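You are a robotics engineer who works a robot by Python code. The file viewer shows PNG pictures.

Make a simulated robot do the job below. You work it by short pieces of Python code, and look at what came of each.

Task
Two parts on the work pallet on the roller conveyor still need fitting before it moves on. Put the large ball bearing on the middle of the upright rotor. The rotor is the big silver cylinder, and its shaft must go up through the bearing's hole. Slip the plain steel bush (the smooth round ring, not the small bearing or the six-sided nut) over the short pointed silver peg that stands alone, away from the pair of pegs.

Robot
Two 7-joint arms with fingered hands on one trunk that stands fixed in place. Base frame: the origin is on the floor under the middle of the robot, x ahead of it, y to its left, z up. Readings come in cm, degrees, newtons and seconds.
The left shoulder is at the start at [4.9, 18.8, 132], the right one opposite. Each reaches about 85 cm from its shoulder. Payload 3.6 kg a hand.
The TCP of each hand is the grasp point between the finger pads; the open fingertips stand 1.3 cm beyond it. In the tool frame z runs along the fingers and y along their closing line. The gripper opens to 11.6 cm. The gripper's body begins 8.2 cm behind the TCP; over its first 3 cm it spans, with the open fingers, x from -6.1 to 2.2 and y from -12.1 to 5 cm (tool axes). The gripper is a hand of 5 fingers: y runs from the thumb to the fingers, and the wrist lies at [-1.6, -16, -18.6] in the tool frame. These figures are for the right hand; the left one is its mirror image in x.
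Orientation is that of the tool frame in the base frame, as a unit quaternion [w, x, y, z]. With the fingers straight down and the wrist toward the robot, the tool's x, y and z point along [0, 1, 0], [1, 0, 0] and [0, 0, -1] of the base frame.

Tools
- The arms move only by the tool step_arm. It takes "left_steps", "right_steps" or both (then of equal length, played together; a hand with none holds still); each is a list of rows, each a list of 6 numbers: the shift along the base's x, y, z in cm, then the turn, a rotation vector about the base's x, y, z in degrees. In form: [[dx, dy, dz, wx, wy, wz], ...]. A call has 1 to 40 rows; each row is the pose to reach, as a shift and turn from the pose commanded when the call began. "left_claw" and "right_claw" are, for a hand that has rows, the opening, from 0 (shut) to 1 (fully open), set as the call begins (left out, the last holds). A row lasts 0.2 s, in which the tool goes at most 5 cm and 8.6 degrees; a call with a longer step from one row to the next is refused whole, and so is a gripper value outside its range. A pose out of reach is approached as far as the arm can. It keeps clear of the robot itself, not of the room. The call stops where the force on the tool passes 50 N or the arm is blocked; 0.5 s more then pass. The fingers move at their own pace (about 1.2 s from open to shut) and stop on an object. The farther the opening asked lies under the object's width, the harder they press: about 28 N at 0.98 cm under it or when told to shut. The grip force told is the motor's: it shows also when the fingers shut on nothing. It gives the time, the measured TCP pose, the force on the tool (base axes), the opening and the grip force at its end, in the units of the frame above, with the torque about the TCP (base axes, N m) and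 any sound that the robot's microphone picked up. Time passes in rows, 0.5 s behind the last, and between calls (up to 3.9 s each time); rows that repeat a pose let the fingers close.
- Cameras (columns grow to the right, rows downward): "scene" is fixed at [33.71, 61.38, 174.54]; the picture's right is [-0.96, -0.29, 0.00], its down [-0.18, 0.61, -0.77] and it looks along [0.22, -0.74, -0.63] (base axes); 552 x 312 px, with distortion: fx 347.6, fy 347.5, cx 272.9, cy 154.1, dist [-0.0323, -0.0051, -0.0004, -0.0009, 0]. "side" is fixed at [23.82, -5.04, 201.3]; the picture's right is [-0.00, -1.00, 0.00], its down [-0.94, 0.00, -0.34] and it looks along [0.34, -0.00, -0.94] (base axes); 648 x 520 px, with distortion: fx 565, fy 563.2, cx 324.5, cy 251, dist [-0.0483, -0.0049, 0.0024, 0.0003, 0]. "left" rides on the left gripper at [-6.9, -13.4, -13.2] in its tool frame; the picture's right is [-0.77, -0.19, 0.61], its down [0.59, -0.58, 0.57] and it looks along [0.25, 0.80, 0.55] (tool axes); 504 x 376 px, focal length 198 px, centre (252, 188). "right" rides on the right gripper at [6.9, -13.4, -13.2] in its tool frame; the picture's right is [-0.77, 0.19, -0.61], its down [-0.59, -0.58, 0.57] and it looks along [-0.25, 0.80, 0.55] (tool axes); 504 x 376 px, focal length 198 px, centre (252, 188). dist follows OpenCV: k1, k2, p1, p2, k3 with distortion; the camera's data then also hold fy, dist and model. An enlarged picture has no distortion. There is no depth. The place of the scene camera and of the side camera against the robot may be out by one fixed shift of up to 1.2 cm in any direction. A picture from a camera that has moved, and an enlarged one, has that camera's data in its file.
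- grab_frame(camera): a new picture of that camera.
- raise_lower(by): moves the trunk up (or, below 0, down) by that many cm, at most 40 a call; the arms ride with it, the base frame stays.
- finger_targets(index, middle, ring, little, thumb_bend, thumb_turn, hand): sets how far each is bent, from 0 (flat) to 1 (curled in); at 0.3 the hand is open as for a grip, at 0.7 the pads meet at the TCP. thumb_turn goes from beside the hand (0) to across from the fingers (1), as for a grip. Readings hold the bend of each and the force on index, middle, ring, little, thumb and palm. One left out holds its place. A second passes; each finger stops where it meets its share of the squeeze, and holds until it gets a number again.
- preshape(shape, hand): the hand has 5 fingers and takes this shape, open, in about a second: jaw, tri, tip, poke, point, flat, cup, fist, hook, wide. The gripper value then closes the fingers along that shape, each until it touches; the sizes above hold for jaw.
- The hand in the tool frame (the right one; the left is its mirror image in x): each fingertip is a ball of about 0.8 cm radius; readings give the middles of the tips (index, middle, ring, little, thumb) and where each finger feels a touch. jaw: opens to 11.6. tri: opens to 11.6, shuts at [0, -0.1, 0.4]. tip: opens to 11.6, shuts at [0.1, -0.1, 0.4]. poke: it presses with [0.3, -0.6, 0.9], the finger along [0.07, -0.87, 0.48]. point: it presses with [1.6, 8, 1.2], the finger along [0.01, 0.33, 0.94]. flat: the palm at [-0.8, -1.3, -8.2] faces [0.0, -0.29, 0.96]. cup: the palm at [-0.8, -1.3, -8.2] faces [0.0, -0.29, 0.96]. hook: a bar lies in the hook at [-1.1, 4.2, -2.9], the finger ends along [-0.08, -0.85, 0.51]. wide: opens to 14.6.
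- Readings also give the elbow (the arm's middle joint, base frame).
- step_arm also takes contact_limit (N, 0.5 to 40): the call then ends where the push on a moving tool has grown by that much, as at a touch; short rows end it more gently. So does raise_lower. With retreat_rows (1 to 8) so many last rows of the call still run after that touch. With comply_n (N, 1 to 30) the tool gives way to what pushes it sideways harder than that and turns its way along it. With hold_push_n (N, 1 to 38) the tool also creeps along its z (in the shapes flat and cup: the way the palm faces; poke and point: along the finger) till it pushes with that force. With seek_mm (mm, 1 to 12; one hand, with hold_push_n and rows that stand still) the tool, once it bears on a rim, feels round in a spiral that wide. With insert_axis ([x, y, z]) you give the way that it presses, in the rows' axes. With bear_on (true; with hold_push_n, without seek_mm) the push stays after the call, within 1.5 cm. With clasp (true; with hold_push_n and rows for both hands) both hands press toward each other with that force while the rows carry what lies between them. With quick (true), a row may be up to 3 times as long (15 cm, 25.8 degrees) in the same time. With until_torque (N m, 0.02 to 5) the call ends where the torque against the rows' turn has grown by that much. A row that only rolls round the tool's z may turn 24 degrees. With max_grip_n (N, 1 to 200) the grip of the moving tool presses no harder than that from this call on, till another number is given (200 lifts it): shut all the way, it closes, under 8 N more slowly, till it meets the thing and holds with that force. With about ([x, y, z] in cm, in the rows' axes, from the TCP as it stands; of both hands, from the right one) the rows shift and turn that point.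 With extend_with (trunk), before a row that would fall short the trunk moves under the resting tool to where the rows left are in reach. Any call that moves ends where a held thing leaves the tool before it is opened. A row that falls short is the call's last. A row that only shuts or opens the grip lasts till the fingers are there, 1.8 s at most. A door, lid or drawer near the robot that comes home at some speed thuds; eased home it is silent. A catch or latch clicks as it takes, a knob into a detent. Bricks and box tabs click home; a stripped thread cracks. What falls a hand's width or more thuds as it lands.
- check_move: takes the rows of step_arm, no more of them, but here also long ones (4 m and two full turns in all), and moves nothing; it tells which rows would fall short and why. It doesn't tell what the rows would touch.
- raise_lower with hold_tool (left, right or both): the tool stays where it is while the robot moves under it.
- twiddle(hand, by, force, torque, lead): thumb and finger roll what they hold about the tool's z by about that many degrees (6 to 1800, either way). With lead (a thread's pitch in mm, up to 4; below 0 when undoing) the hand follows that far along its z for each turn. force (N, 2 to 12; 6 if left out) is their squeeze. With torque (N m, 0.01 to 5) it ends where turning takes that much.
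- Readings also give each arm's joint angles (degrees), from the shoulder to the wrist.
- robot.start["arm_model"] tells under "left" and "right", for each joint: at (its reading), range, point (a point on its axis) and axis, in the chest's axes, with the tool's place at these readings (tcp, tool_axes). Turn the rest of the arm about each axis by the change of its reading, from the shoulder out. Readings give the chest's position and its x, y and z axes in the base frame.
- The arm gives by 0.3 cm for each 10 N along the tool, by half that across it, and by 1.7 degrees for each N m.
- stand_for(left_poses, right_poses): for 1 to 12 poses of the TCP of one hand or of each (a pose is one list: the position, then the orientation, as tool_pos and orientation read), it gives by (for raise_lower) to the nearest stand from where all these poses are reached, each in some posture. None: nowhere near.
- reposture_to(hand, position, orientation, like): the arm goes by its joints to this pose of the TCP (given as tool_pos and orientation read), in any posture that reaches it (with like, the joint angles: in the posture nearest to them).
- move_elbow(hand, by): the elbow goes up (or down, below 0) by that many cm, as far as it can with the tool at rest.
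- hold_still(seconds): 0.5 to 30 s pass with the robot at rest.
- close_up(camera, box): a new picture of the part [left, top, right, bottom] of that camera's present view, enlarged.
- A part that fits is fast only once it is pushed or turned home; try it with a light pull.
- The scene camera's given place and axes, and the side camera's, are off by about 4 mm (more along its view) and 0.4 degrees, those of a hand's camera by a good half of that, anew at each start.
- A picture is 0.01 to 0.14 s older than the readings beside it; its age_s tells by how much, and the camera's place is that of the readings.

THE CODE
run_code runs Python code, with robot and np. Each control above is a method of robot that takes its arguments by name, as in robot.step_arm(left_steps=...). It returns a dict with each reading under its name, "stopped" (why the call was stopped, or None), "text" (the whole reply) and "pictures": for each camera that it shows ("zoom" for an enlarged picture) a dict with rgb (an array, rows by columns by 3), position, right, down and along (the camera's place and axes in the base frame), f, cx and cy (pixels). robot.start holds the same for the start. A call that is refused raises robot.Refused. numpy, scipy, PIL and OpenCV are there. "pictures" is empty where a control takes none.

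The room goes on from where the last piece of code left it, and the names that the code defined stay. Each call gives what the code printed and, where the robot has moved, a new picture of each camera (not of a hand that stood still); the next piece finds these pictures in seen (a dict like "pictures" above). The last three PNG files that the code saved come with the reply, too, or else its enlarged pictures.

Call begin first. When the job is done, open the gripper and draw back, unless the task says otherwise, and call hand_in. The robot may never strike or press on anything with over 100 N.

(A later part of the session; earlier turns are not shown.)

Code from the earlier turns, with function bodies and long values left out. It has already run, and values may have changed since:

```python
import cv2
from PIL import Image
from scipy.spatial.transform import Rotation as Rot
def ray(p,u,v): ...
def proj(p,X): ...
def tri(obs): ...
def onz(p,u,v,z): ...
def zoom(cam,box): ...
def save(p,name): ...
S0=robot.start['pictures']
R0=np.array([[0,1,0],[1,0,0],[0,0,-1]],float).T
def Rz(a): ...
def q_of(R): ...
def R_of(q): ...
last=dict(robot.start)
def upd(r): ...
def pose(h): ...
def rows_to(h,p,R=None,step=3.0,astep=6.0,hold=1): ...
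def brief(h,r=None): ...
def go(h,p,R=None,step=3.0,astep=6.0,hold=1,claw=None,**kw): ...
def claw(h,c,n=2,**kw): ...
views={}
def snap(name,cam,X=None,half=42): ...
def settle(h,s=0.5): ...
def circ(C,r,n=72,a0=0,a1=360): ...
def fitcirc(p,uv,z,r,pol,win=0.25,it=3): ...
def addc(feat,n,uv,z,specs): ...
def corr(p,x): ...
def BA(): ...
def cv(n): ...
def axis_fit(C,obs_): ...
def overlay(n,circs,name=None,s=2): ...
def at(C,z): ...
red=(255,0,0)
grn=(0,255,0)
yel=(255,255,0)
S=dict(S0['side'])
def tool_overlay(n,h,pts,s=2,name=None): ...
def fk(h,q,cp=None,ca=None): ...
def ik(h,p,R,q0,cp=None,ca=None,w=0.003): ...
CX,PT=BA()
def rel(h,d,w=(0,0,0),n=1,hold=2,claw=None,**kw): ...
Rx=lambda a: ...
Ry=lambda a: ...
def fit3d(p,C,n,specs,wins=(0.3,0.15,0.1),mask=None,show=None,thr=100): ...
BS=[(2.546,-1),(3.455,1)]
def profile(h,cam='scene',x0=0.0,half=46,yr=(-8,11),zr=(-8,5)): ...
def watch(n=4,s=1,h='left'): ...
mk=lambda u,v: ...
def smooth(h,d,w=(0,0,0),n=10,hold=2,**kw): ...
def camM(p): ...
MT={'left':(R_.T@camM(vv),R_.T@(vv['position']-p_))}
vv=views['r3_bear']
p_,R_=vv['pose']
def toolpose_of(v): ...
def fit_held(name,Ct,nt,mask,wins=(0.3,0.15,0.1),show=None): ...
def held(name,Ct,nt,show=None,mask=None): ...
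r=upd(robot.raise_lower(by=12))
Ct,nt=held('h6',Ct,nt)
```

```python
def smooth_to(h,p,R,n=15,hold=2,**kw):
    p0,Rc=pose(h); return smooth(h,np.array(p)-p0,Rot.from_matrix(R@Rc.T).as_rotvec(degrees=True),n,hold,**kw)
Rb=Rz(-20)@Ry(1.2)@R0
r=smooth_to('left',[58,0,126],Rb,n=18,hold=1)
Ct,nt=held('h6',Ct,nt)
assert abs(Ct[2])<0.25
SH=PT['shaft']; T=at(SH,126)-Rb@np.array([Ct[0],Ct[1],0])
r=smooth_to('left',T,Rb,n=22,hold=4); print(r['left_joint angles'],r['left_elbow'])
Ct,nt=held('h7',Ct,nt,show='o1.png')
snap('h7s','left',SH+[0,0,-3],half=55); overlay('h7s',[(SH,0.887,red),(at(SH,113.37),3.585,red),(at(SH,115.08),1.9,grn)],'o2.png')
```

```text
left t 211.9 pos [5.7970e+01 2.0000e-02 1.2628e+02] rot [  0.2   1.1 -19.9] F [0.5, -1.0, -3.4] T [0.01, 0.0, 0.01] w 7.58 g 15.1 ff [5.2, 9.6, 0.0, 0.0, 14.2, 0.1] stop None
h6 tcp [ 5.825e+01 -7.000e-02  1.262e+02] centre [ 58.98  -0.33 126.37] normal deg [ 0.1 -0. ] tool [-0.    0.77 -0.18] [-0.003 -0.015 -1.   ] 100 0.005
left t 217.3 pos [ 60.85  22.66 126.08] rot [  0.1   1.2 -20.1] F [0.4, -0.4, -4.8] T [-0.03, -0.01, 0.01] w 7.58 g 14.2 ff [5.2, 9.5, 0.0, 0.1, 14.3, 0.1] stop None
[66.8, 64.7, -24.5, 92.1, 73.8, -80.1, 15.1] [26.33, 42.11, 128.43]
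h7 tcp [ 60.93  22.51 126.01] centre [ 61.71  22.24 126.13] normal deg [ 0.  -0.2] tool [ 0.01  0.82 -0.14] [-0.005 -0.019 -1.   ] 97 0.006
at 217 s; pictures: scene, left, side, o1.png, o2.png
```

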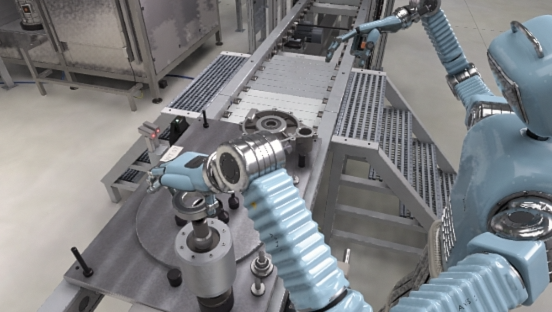

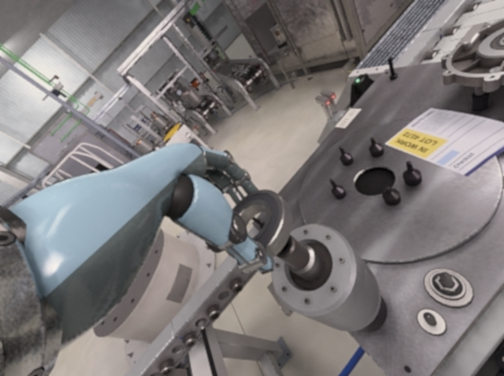

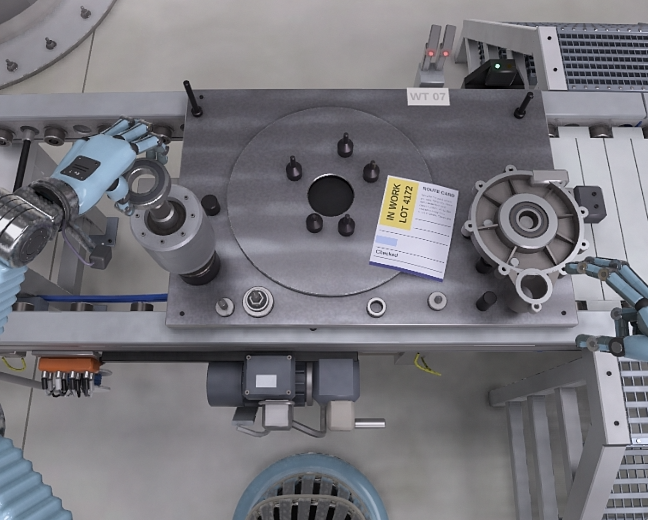

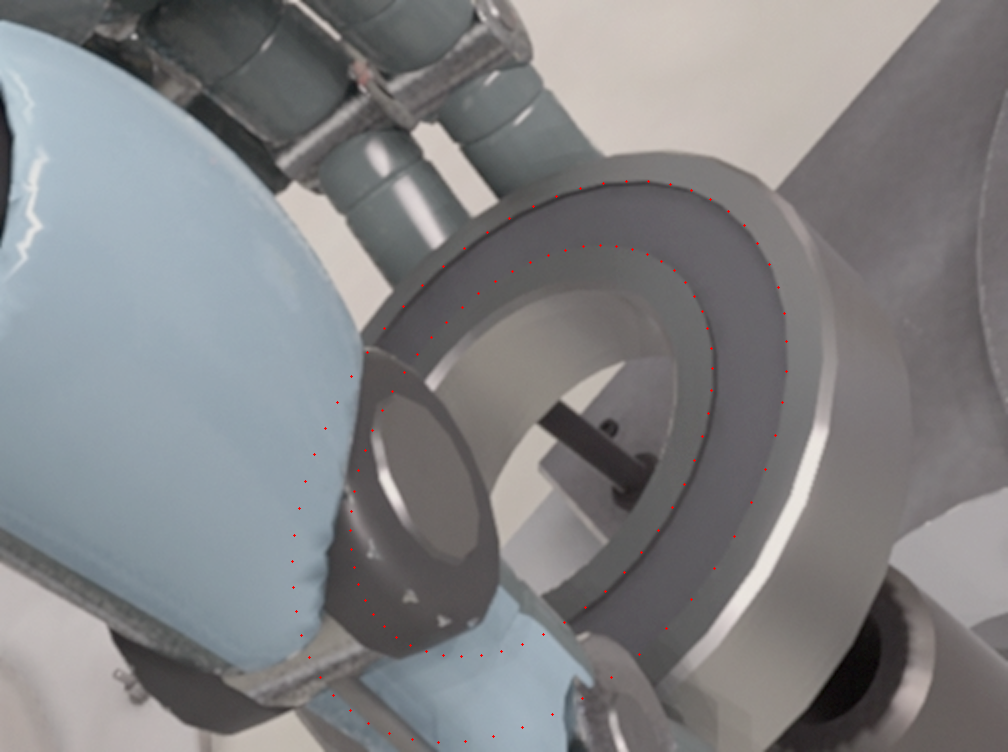

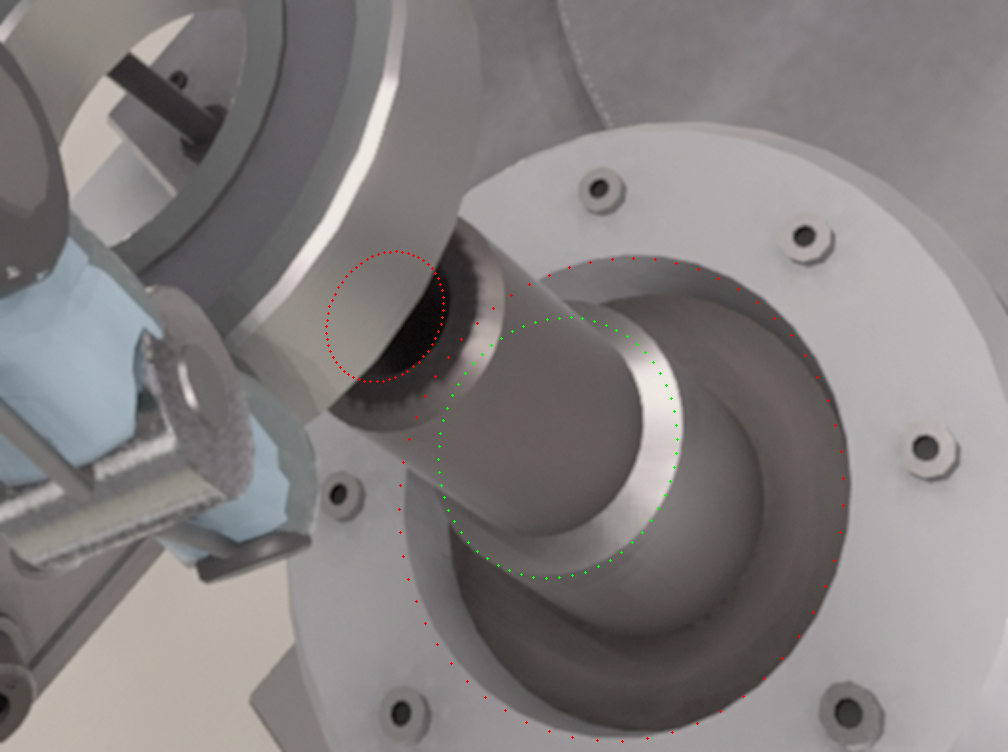

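```python
def measure(z_guess=None):
    global Ct,nt
    Ct,nt=held('m_l',Ct,nt)
    p,R=toolpose_of(views['m_l']); C=p+R@Ct; n=R@nt
    out=[]
    for cam,h in (('side',54),('scene',46)):
        snap('m_'+cam,cam,C+[0,0,-2],half=h)
        c=fit3d(cv('m_'+cam),C,n,BS,wins=(0.3,0.15,0.1),thr=60,show='o_'+cam+'.png'); print(cam,np.round(c[0],2),np.round(np.degrees(c[1][:2]),1),c[2:])
        out.append((cv('m_'+cam),*proj(cv('m_'+cam),c[0])[0]))
    X,e=tri(out); print('side+scene',np.round(X,2),e,'offset to shaft',np.round(X-SH,2))
    return C,X
c=fitcirc(cv('h7s'),proj(cv('h7s'),at(SH,113.37))[0],113.37,3.585,1,win=0.2); print(c,onz(cv('h7s'),*c[0],113.37))
r=smooth('left',[-0.08,-0.03,-3.3],n=10,hold=4)
C,X=measure()
```

```text
(array([304.93956809, 238.87494336]), np.float64(3.5889718291315247), np.float64(0.007665109288258476), 86) [ 61.54684566  22.16868616 113.37      ]
left t 220.3 pos [ 60.8   22.65 122.7 ] rot [  0.1   1.2 -20.1] F [-0.1, 0.4, -4.3] T [0.01, 0.01, -0.02] w 7.58 g 15.0 ff [5.3, 9.4, 0.0, 0.1, 14.2, 0.1] stop None
m_l tcp [ 60.92  22.48 122.83] centre [ 61.73  22.21 122.91] normal deg [-0.  -0.1] tool [ 0.02  0.85 -0.1 ] [-0.004 -0.02  -1.   ] 106 0.006
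side [ 61.66  22.16 122.97] [-0.1  0. ] (191, 0.008311367343740717)
scene [ 61.93  22.08 122.41] [-0.7 -0.4] (145, 0.009537186971434242)
side+scene [ 61.8   22.27 122.66] [0.01, 0.01] offset to shaft [0.22 0.01 2.79]
at 220 s; pictures: scene, left, side, o_side.png, o_scene.png
```

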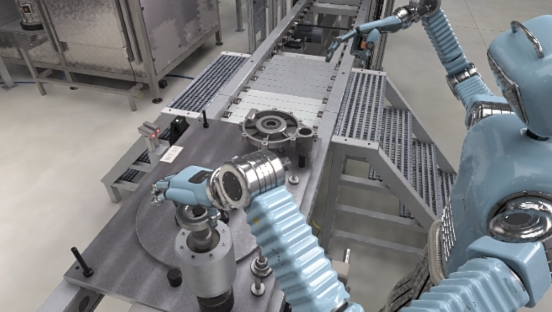

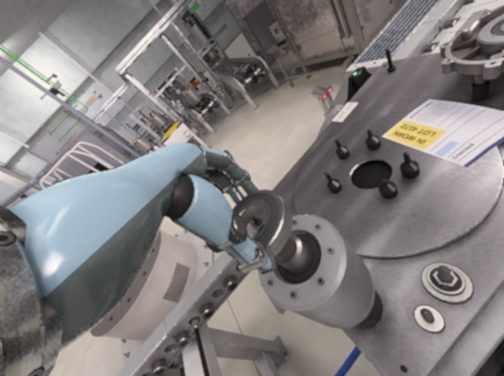

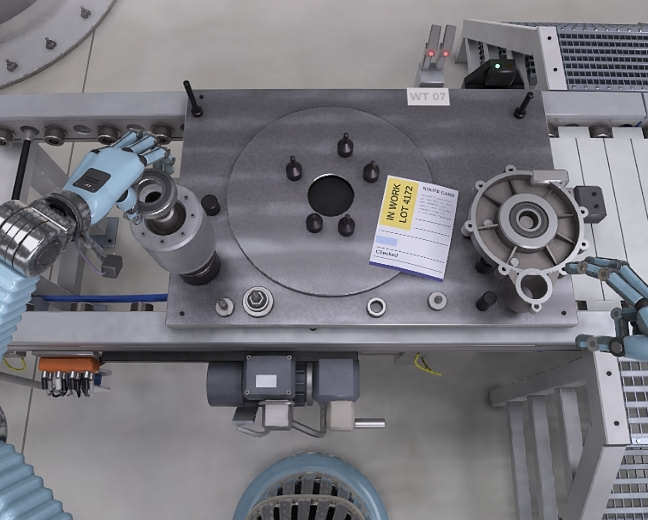

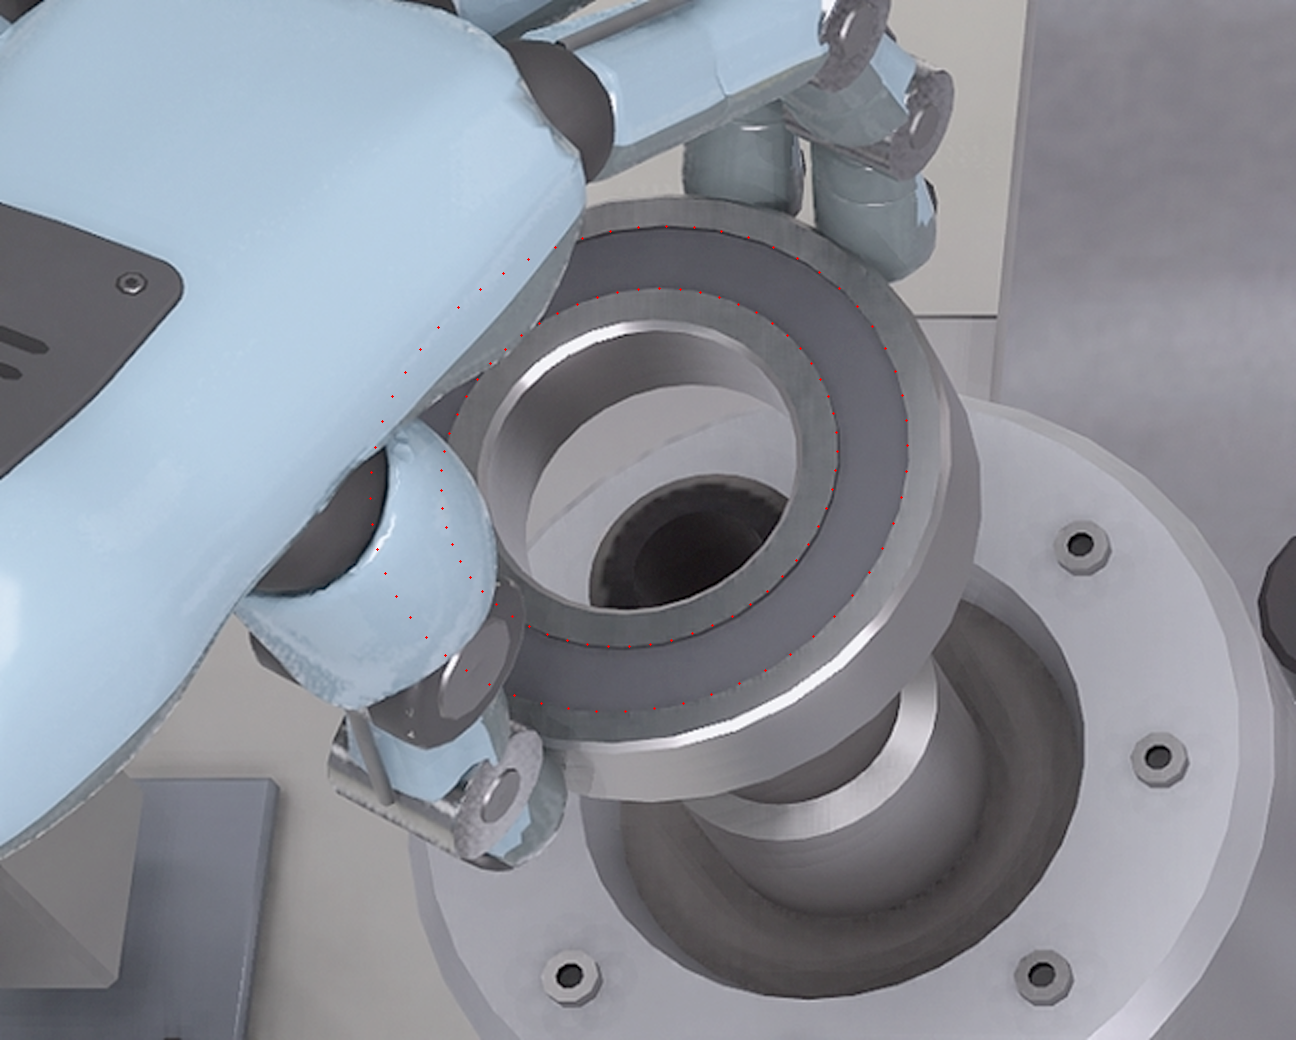

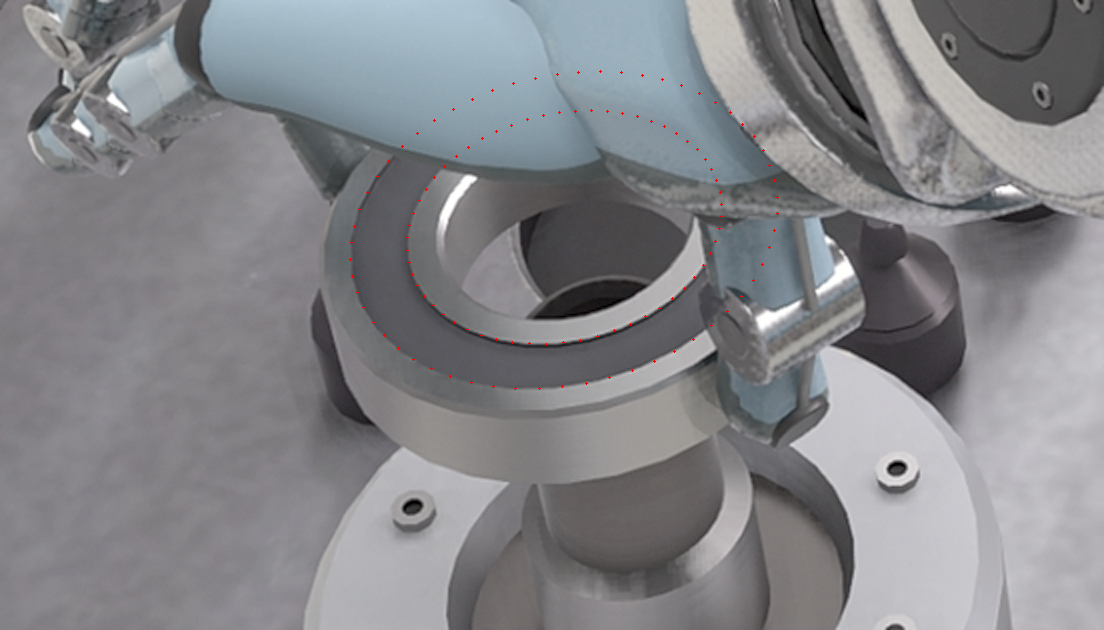

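```python
r=rel('left',[-0.2,0,0],n=2,hold=2)
r=rel('left',[0,0,-4.8],n=16,hold=3,contact_limit=3)
C,X=measure()
```

```text
left t 221.8 pos [ 60.62  22.54 122.75] rot [  0.1   1.2 -20.1] F [-0.5, -0.9, -3.7] T [0.0, 0.01, 0.01] w 7.58 g 14.3 ff [5.2, 9.3, 0.1, 0.0, 14.3, 0.0] stop None
left t 226.0 pos [ 60.64  22.47 117.92] rot [  0.1   1.2 -20.1] F [1.1, -0.2, -3.2] T [0.01, 0.03, 0.01] w 7.58 g 14.7 ff [5.2, 9.4, 0.0, 0.0, 14.4, 0.1] stop None
m_l tcp [ 60.73  22.39 117.91] centre [ 61.55  22.12 117.98] normal deg [-0.1 -0.2] tool [ 0.02  0.86 -0.09] [-0.006 -0.022 -1.   ] 100 0.007
side [ 61.43  22.1  118.2 ] [-0.1  0. ] (180, 0.009615622065499041)
scene [ 61.05  22.83 118.9 ] [0.8 0.2] (141, 0.008869367220622593)
side+scene [ 61.52  22.18 117.97] [0.02, 0.02] offset to shaft [-0.06 -0.09 -1.91]
at 226 s; pictures: scene, left, side, o_side.png, o_scene.png
```

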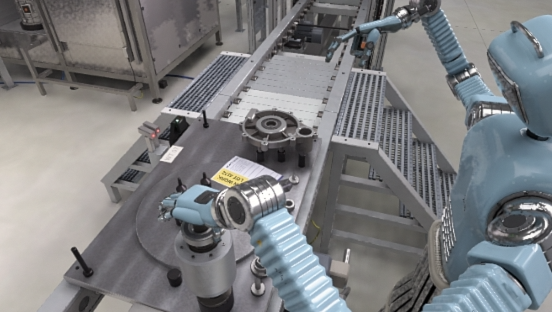

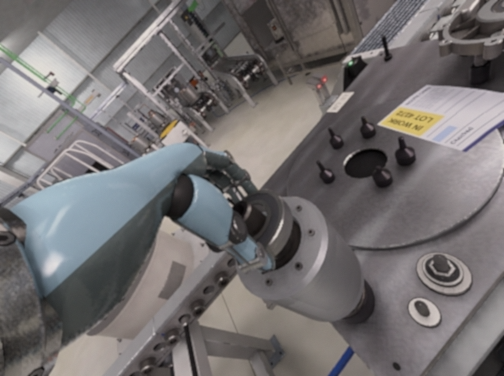

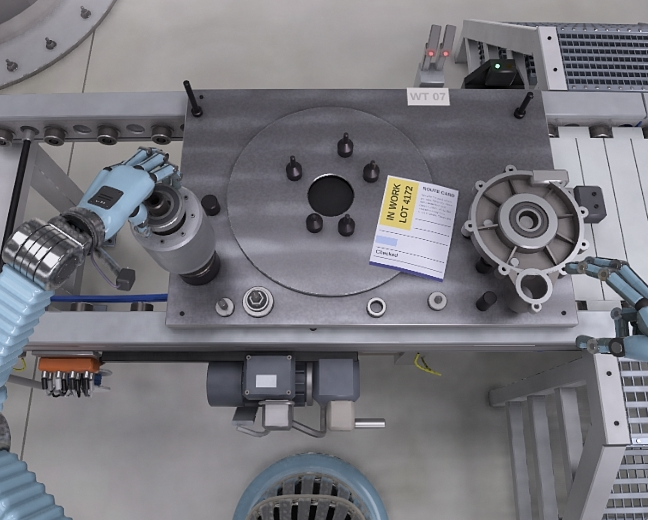

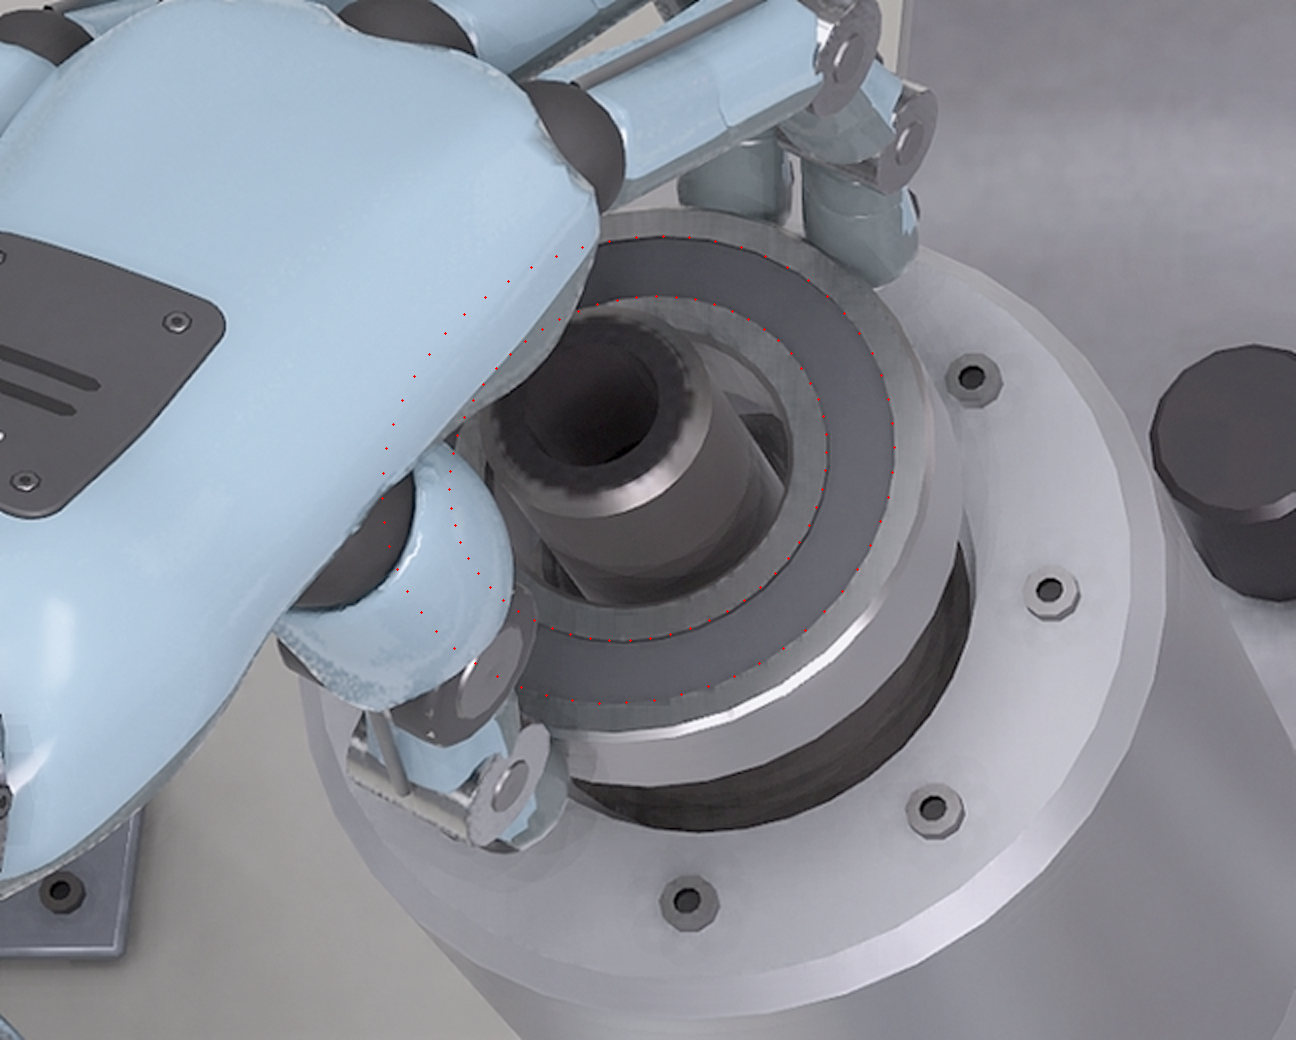

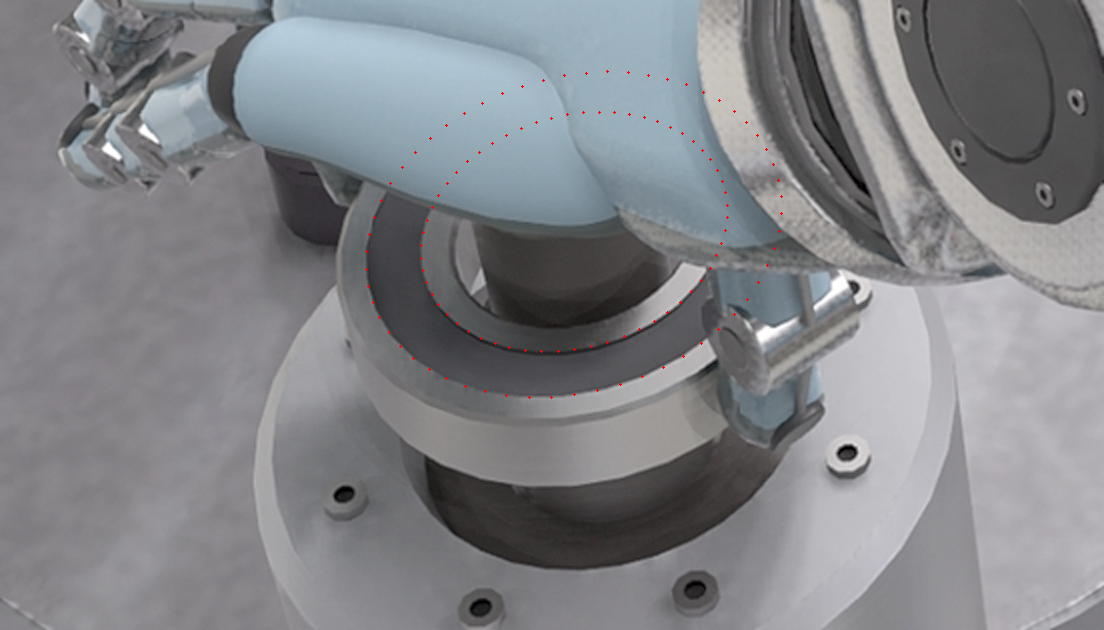

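```python
r=rel('left',[0.05,0.08,-0.3],n=2,hold=2)
r=rel('left',[0,0,-2.9],n=29,hold=3,contact_limit=5); print(r.get('left_touch'),r.get('left_mean force'))
C,X=measure()
```

```text
left t 226.9 pos [ 60.74  22.48 117.74] rot [  0.1   1.2 -20.1] F [-1.0, -0.6, -4.0] T [0.0, 0.03, -0.02] w 7.58 g 14.6 ff [5.2, 9.4, 0.1, 0.0, 14.3, 0.0] stop None
left t 233.1 pos [ 60.64  22.49 115.18] rot [  0.1   1.2 -20.1] F [0.1, 0.1, -1.6] T [0.04, 0.04, -0.02] w 7.58 g 13.8 ff [5.4, 9.3, 0.0, 0.0, 14.4, 0.1] stop stopped in row 28 (left hand): the force on the tool changed by as much as was asked; the commanded pose now lies on the row's line, as far along as the tool got
[[-0.93, 4.78, 0.5], [0.77, 4.88, 0.53], None, None, [0.08, -2.95, 0.69]] None
m_l tcp [ 60.82  22.51 115.15] centre [ 61.61  22.25 115.27] normal deg [0.2 0.1] tool [ 0.02  0.82 -0.13] [-0.001 -0.019 -1.   ] 98 0.005
side [ 61.45  22.2  115.51] [-0.  -0.2] (161, 0.006379164397539494)
scene [ 61.44  22.48 115.45] [0.4 0. ] (135, 0.008477838486021128)
side+scene [ 61.57  22.3  115.19] [0.02, 0.02] offset to shaft [-0.    0.04 -4.69]
at 233 s; pictures: scene, left, side, o_side.png, o_scene.png
```

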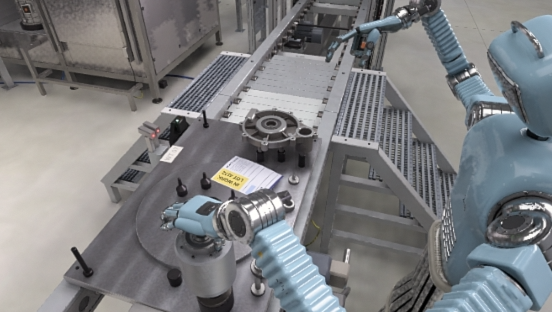

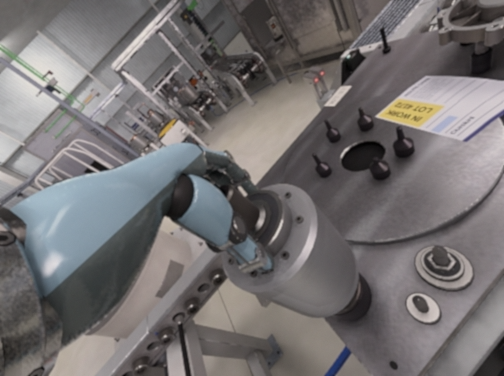

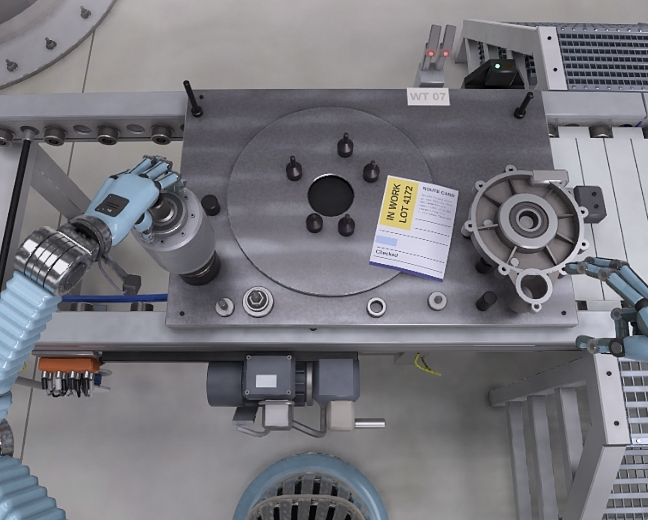

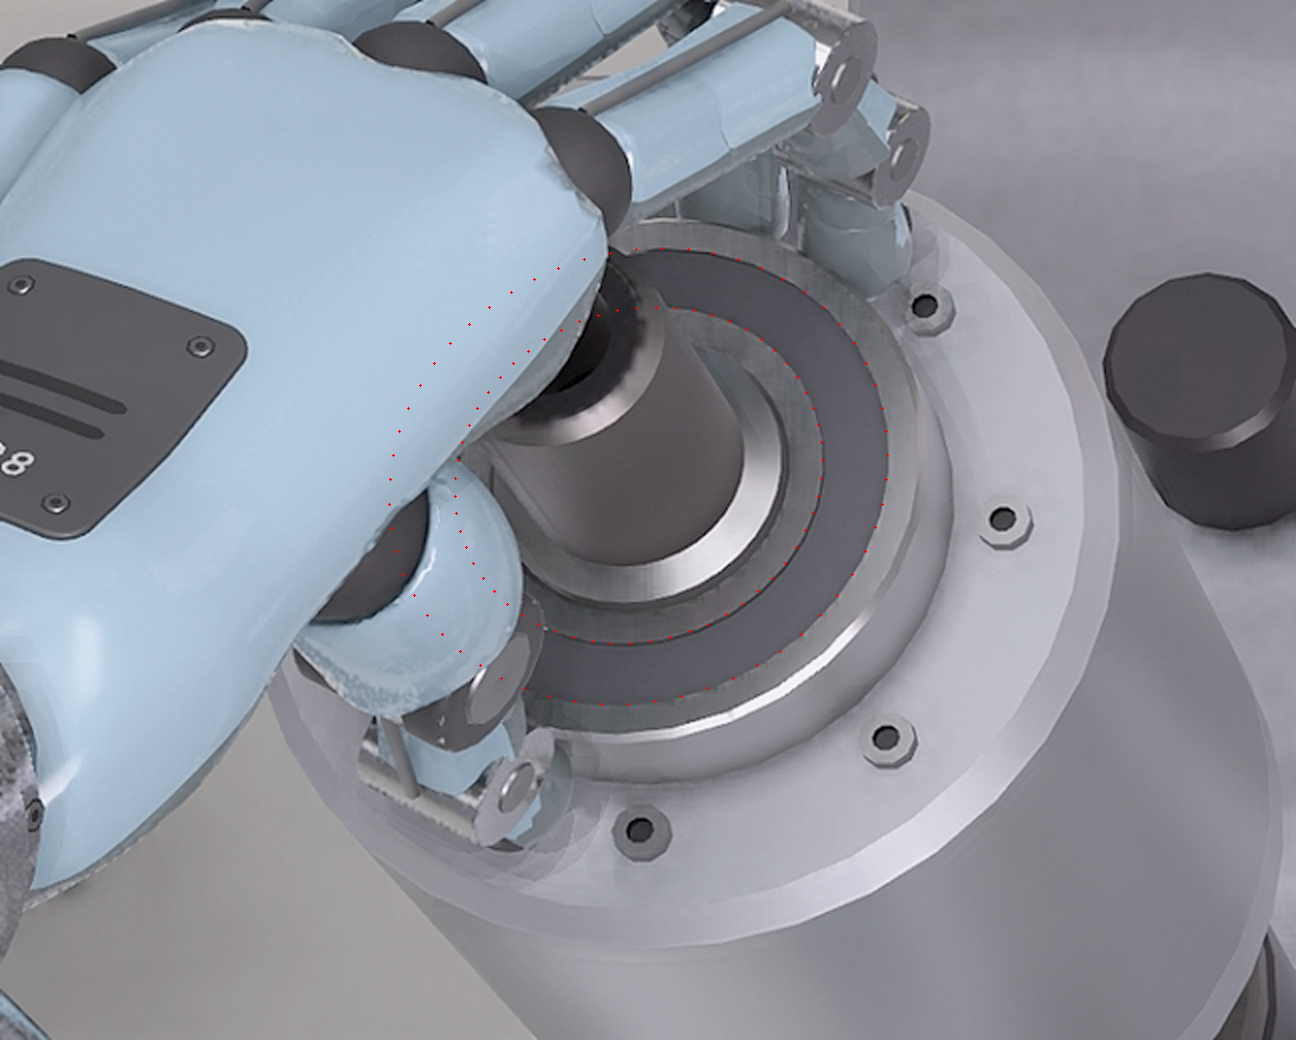

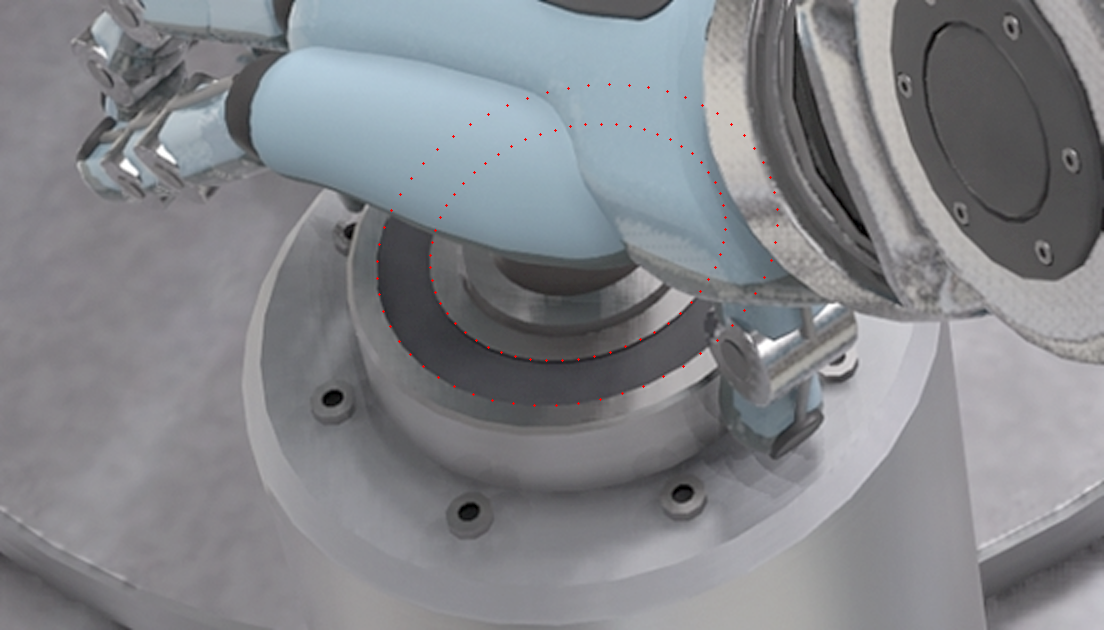

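```python
r=upd(robot.finger_targets(index=0.29,middle=0.29,hand='left')); brief('left',r); print(r['left_fingertips'])
watch(1)
r=claw('left',1.0,n=6); print(r['left_fingertips'],r.get('left_touch'))
if max(r['left_finger forces'])<1.5:
    r=rel('left',[0,0,12],n=16,hold=2,contact_limit=5)
snap('d1','side',SH+[0,0,-3],half=54);snap('d2','left',SH+[0,0,-3],half=60)
```

```text
left t 234.4 pos [ 60.63  22.48 115.17] rot [  0.1   1.1 -20.1] F [0.6, 0.0, 0.0] T [0.0, 0.01, 0.03] w 9.15 g 0.1 ff [0.0, 0.1, 0.0, 0.0, 0.0, 0.1] stop None
[[-0.95, 6.89, 0.36], [0.9, 7.01, 0.52], [3.0, 8.67, -0.72], [4.64, 6.88, -2.27], [0.09, -3.71, 0.67]]
235.4 [[-0.95, 6.89, 0.36], [0.9, 7.01, 0.52], [3.0, 8.67, -0.72], [4.64, 6.88, -2.27], [0.09, -3.71, 0.67]] [0.28, 0.28, 0.19, 0.26, 0.19, 1.0] 9.15 [0.0, 0.0, 0.0, 0.0, 0.0, 0.0]
left t 237.4 pos [ 60.63  22.48 115.17] rot [  0.1   1.1 -20.1] F [-0.5, 0.6, 0.5] T [-0.01, 0.02, 0.01] w 11.59 g 0.1 ff [0.0, 0.1, 0.0, 0.0, 0.0, 0.0] stop None
[[-0.92, 6.63, 0.37], [1.04, 6.58, 0.55], [2.74, 6.55, -0.13], [4.45, 6.54, -1.85], [-0.03, -6.68, 0.43]] None
left t 243.1 pos [ 60.68  22.53 127.01] rot [  0.2   1.  -20.1] F [-0.1, 0.1, 0.2] T [0.04, 0.0, 0.01] w 11.59 g 0.0 ff [0.0, 0.1, 0.0, 0.1, 0.0, 0.0] stop None
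at 243 s; pictures: scene, left, side, 349_zoom.png, 351_zoom.png
```

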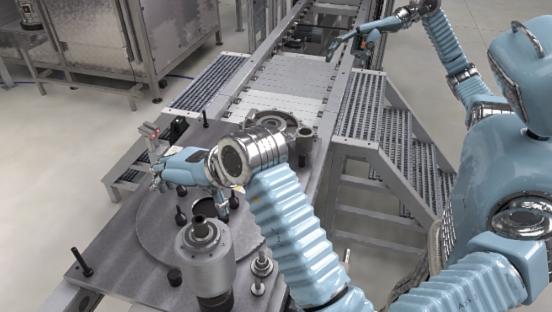

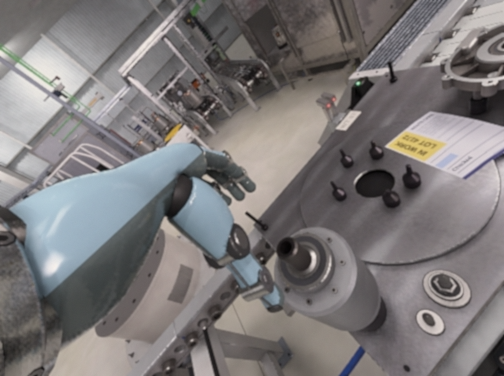

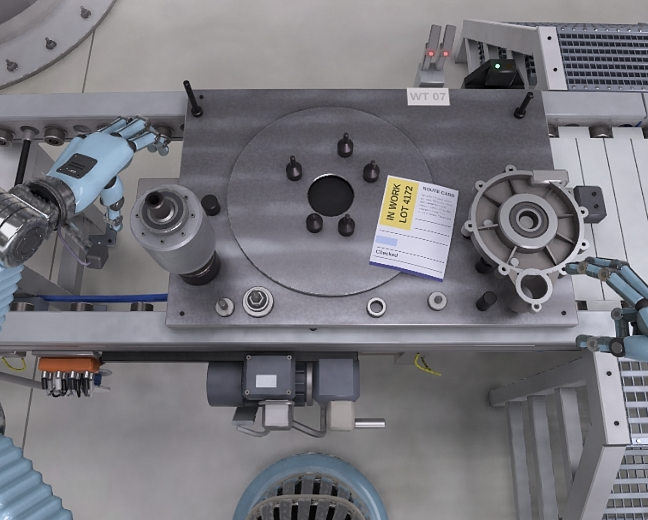

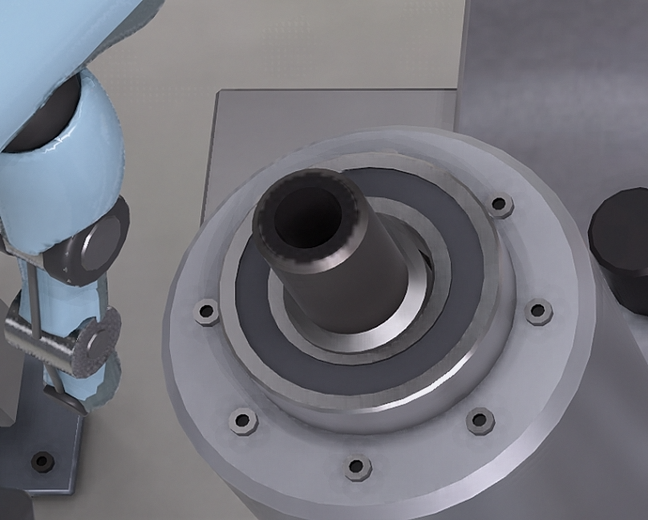

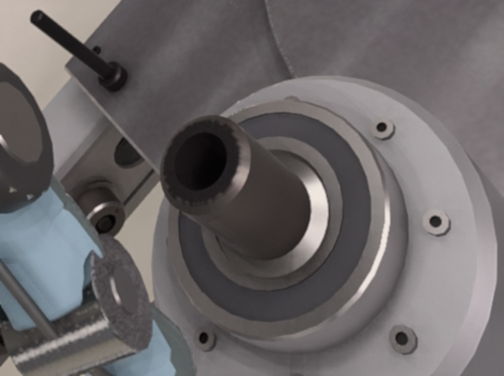

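```python
r=go('left',[46,33,132],Rz(-15)@R0,hold=1)
snap('top','side',[58,-24,88],half=110); q=cv('top')
xs=np.arange(76,42,-0.04);ys=np.arange(-4,-50,-0.04);Yg,Xg=np.meshgrid(ys,xs)
X=np.stack([Xg,Yg,0*Xg+88.35],-1).reshape(-1,3);d=X-q['position'];u=(d@q['right'])/(d@q['along'])*q['f']+q['cx'];v=(d@q['down'])/(d@q['along'])*q['f']+q['cy']
im=cv2.remap(np.asarray(q['rgb']).astype(np.uint8),u.reshape(Xg.shape).astype(np.float32),v.reshape(Xg.shape).astype(np.float32),cv2.INTER_CUBIC)
for x in range(44,76,2):
    cv2.putText(im,str(x),(0,int((76-x)/.04)),0,0.45,yel)
    for y in range(-6,-50,-2): cv2.circle(im,(int((-4-y)/.04),int((76-x)/.04)),1,grn,-1)
for y in range(-6,-50,-2): cv2.putText(im,str(y),(int((-4-y)/.04)-12,12),0,0.45,yel)
Image.fromarray(im).save('o1.png')
SS=cv(S); SC=dict(S0['scene']);SC['cam']='scene'
snap('top2','scene',[60,-36,93],half=46); save(views['top2'],'o2.png')
```

```text
left t 245.3 pos [ 46.    33.03 132.34] rot [  0.2   0.2 -15.4] F [0.1, -0.8, 0.1] T [0.02, -0.02, -0.01] w 11.59 g 0.1 ff [0.0, 0.0, 0.0, 0.1, 0.0, 0.1] stop None
at 245 s; pictures: scene, left, side, o1.png, o2.png
```

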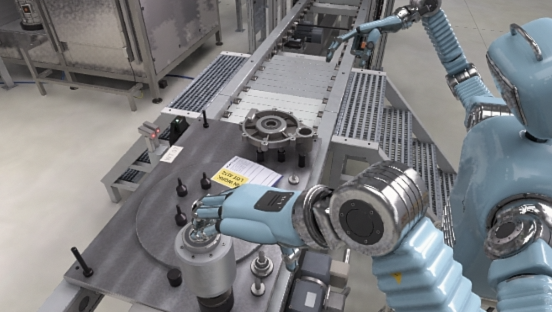

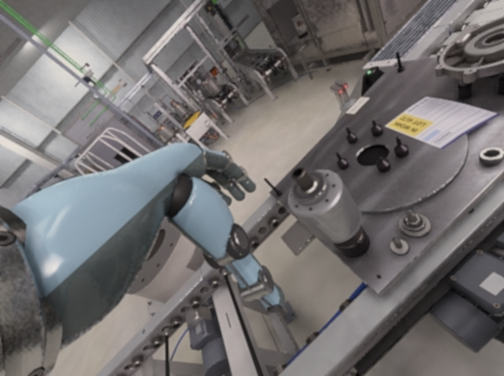

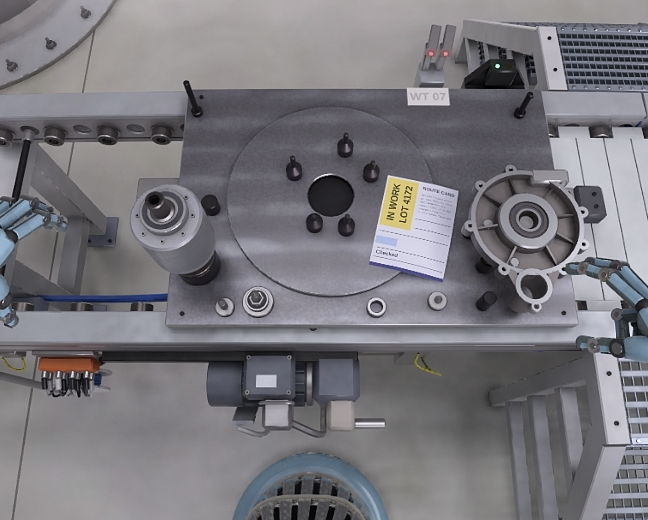

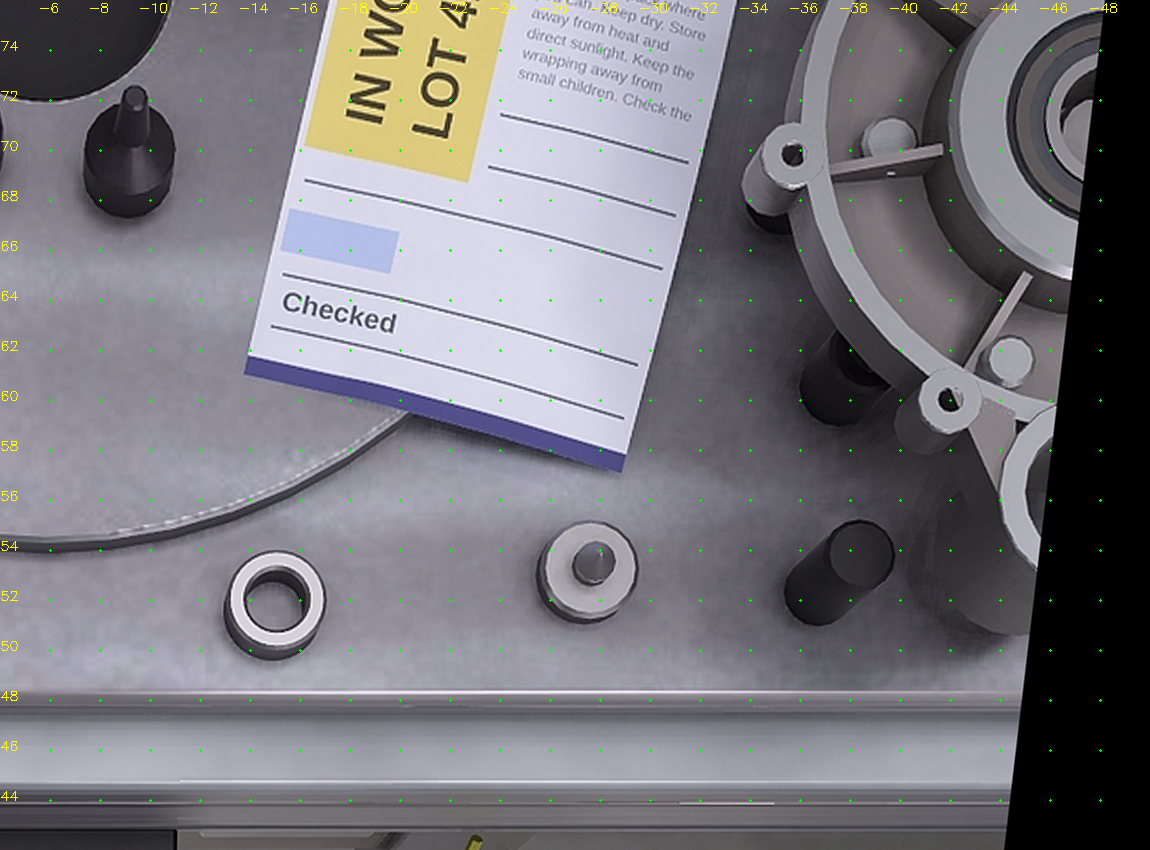

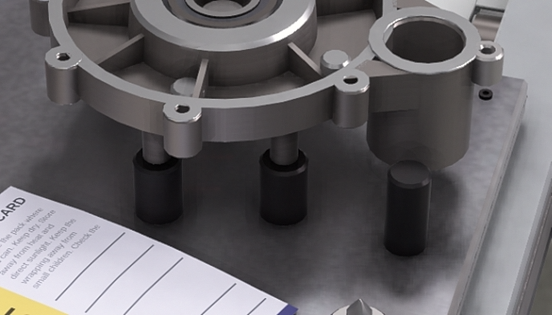

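```python
BU=PT['bush'];TP=PT['tip']
for yaw,y2 in ((-50,-50),(-50,-25),(-50,-10)):
    print(yaw,y2,robot.stand_for(left_poses=[[52,-15,88]+q_of(Rz(yaw)@R0),[52,-15,98]+q_of(Rz(yaw)@R0),[53.4,-27.7,89.2]+q_of(Rz(y2)@R0),[53.4,-27.7,96]+q_of(Rz(y2)@R0)])['text'])
print(robot.stand_for(right_poses=[[52,-15,88]+q_of(Rz(-45)@R0),[52,-15,98]+q_of(Rz(-45)@R0),[53.4,-27.7,89.2]+q_of(Rz(0)@R0)])['text'])
print(last['chest position'])
q=np.array(last['left_joint angles'])
for pp,yaw in (([50,0,125],-30),([52,-15,100],-50),([52,-15,88],-50),([53.4,-27.7,95],-30),([53.4,-27.7,89],-30)):
    q,e=ik('left',np.array(pp),Rz(yaw)@R0,q); pts=fk('left',q)[2]
    print(pp,yaw,np.round(q),round(e,2),'elbow',np.round(pts[3]),'wrist',np.round(pts[5]))
t2=cv('top2');t1=cv('top')
for nm,(gx,gy),uv in (('boss1',(69.8,-35.7),(181,108)),('boss2',(60,-42),(352,80)),('post',(53.9,-38.4),(409,174))):
    print(nm,tri([(t1,*proj(t1,np.array([gx,gy,88.35]))[0]),(t2,*uv)]))
```

```text
-50 -50 by: -20.0
-50 -25 by: -20.0
-50 -10 by: -20.0
by: 0.0
[1.29, 0.02, 127.37]
[50, 0, 125] -30 [ 75.  44. -31. 117.  62. -94.  44.] 0.0 elbow [ 33.  33. 127.] wrist [ 37.   9. 144.]
[52, -15, 100] -50 [ 59.  24. -54.  97.  42. -59.  26.] 0.0 elbow [ 32.  25. 113.] wrist [ 43.  -2. 119.]
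[52, -15, 88] -50 [ 50.  20. -60.  85.  34. -45.  22.] 0.0 elbow [ 29.  24. 108.] wrist [ 43.  -2. 107.]
[53.4, -27.7, 95] -30 [ 62.  -6. -57.  67.  14. -63.  49.] 0.0 elbow [ 30.   9. 112.] wrist [ 40. -18. 114.]
[53.4, -27.7, 89] -30 [ 59.  -8. -60.  58.  10. -54.  51.] 0.0 elbow [ 28.   8. 110.] wrist [ 40. -18. 108.]
boss1 (array([ 66.16364687, -33.2094766 ,  97.41293002]), [0.03, 0.03])
boss2 (array([ 57.06122039, -38.99207881,  97.4110821 ]), [0.06, 0.06])
post (array([ 52.77763956, -37.19113839,  92.36178687]), [0.06, 0.06])
at 245 s; pictures: scene, side
```

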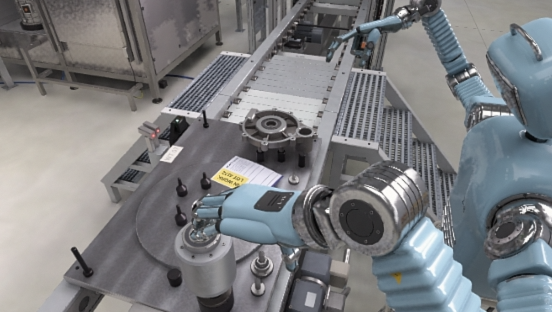

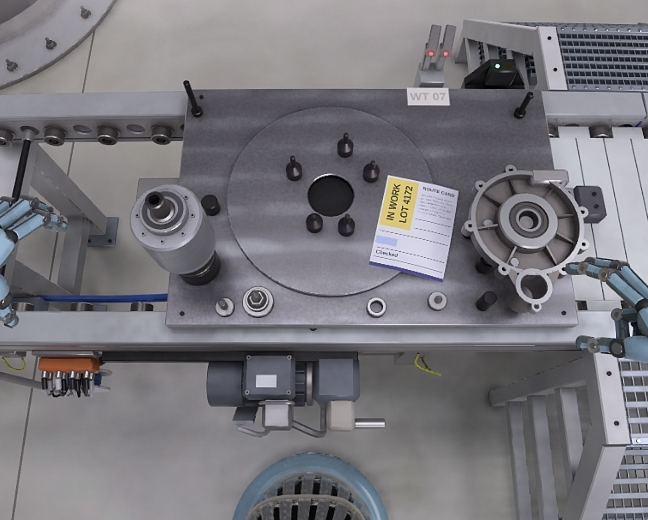

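```python
q=np.array(last['right_joint angles'])
for pp,yaw in (([46,-26,120],0),([52,-15,100],-45),([52,-15,88],-45),([53.4,-27.7,95],-10),([53.4,-27.7,89],-10)):
    q,e=ik('right',np.array(pp),Rz(yaw)@R0,q); pts=fk('right',q)[2]
    print(pp,yaw,np.round(q),round(e,2),'elbow',np.round(pts[3]),'wrist',np.round(pts[5]))
r=upd(robot.preshape(shape='tri',hand='right'))
r=go('right',[48,-22,112],Rz(-5)@R0,hold=1,claw=0.48)
print(robot.check_move(right_steps=[rows_to('right',p_,Rz(-45)@R0)[-1] for p_ in ([52,-15,96],[52,-15,88])])['text'])
r=go('right',[52,-15,95],Rz(-45)@R0,step=2,astep=4,hold=3); settle('right',1)
print(last['right_joint angles'],last['right_elbow'],last['right_fingertips'])
snap('u1','right',BU,half=42); overlay('u1',[(BU,1.849,red),(BU,1.343,red)],'o1.png')
```

```text
[46, -26, 120] 0 [ 35.  72.   3. 133.  63. -95.  48.] 0.01 elbow [ 17. -47. 122.] wrist [ 30. -28. 139.]
[52, -15, 100] -45 [  65.   43.  -69.  112.   31. -115.  116.] 0.01 elbow [ 32. -33. 120.] wrist [ 40.  -5. 119.]
[52, -15, 88] -45 [  57.   37.  -78.  100.   20. -103.  120.] 0.0 elbow [ 30. -31. 114.] wrist [ 40.  -5. 107.]
[53.4, -27.7, 95] -10 [ 58.  78. -80. 117.  21. -56.  94.] 0.0 elbow [ 20. -46. 126.] wrist [ 37. -27. 114.]
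[53.4, -27.7, 89] -10 [ 52.  72. -81. 110.  12. -53.  98.] 0.0 elbow [ 21. -45. 122.] wrist [ 37. -27. 108.]
right t 248.8 pos [ 48.03 -22.09 112.03] rot [-0.1  0.1 -5.1] F [-0.8, 0.2, -0.6] T [0.0, 0.01, -0.03] w 5.56 g 0.1 ff [0.1, 0.0, 0.0, 0.0, 0.0, 0.1] stop None
every row is in reach
right fingertips at the last pose, as now bent (base frame): [[55.2, -16.8, 87.6], [54.0, -18.1, 87.5], [48.3, -14.9, 93.1], [47.4, -15.5, 94.0], [49.5, -12.3, 87.5]]
right t 252.3 pos [ 52.08 -14.9   94.95] rot [ -0.1   0.1 -44.7] F [-0.2, -0.2, 0.6] T [0.04, 0.01, -0.01] w 5.56 g 0.1 ff [0.0, 0.1, 0.0, 0.0, 0.0, 0.0] stop None
right t 253.3 pos [ 52.06 -14.76  95.08] rot [ -0.1   0.1 -44.7] F [0.0, -0.1, -0.3] T [0.04, 0.0, -0.03] w 5.56 g 0.0 ff [0.0, 0.0, 0.0, 0.1, 0.1, 0.1] stop None
[50.1, 35.1, -58.1, 107.6, 12.3, -114.9, 103.3] [28.58, -31.29, 111.52] [[0.89, 3.52, 0.41], [-0.97, 3.51, 0.52], [-2.65, -2.68, -5.11], [-3.73, -2.9, -5.99], [0.08, -3.7, 0.52]]
at 253 s; pictures: scene, right, side, o1.png
```

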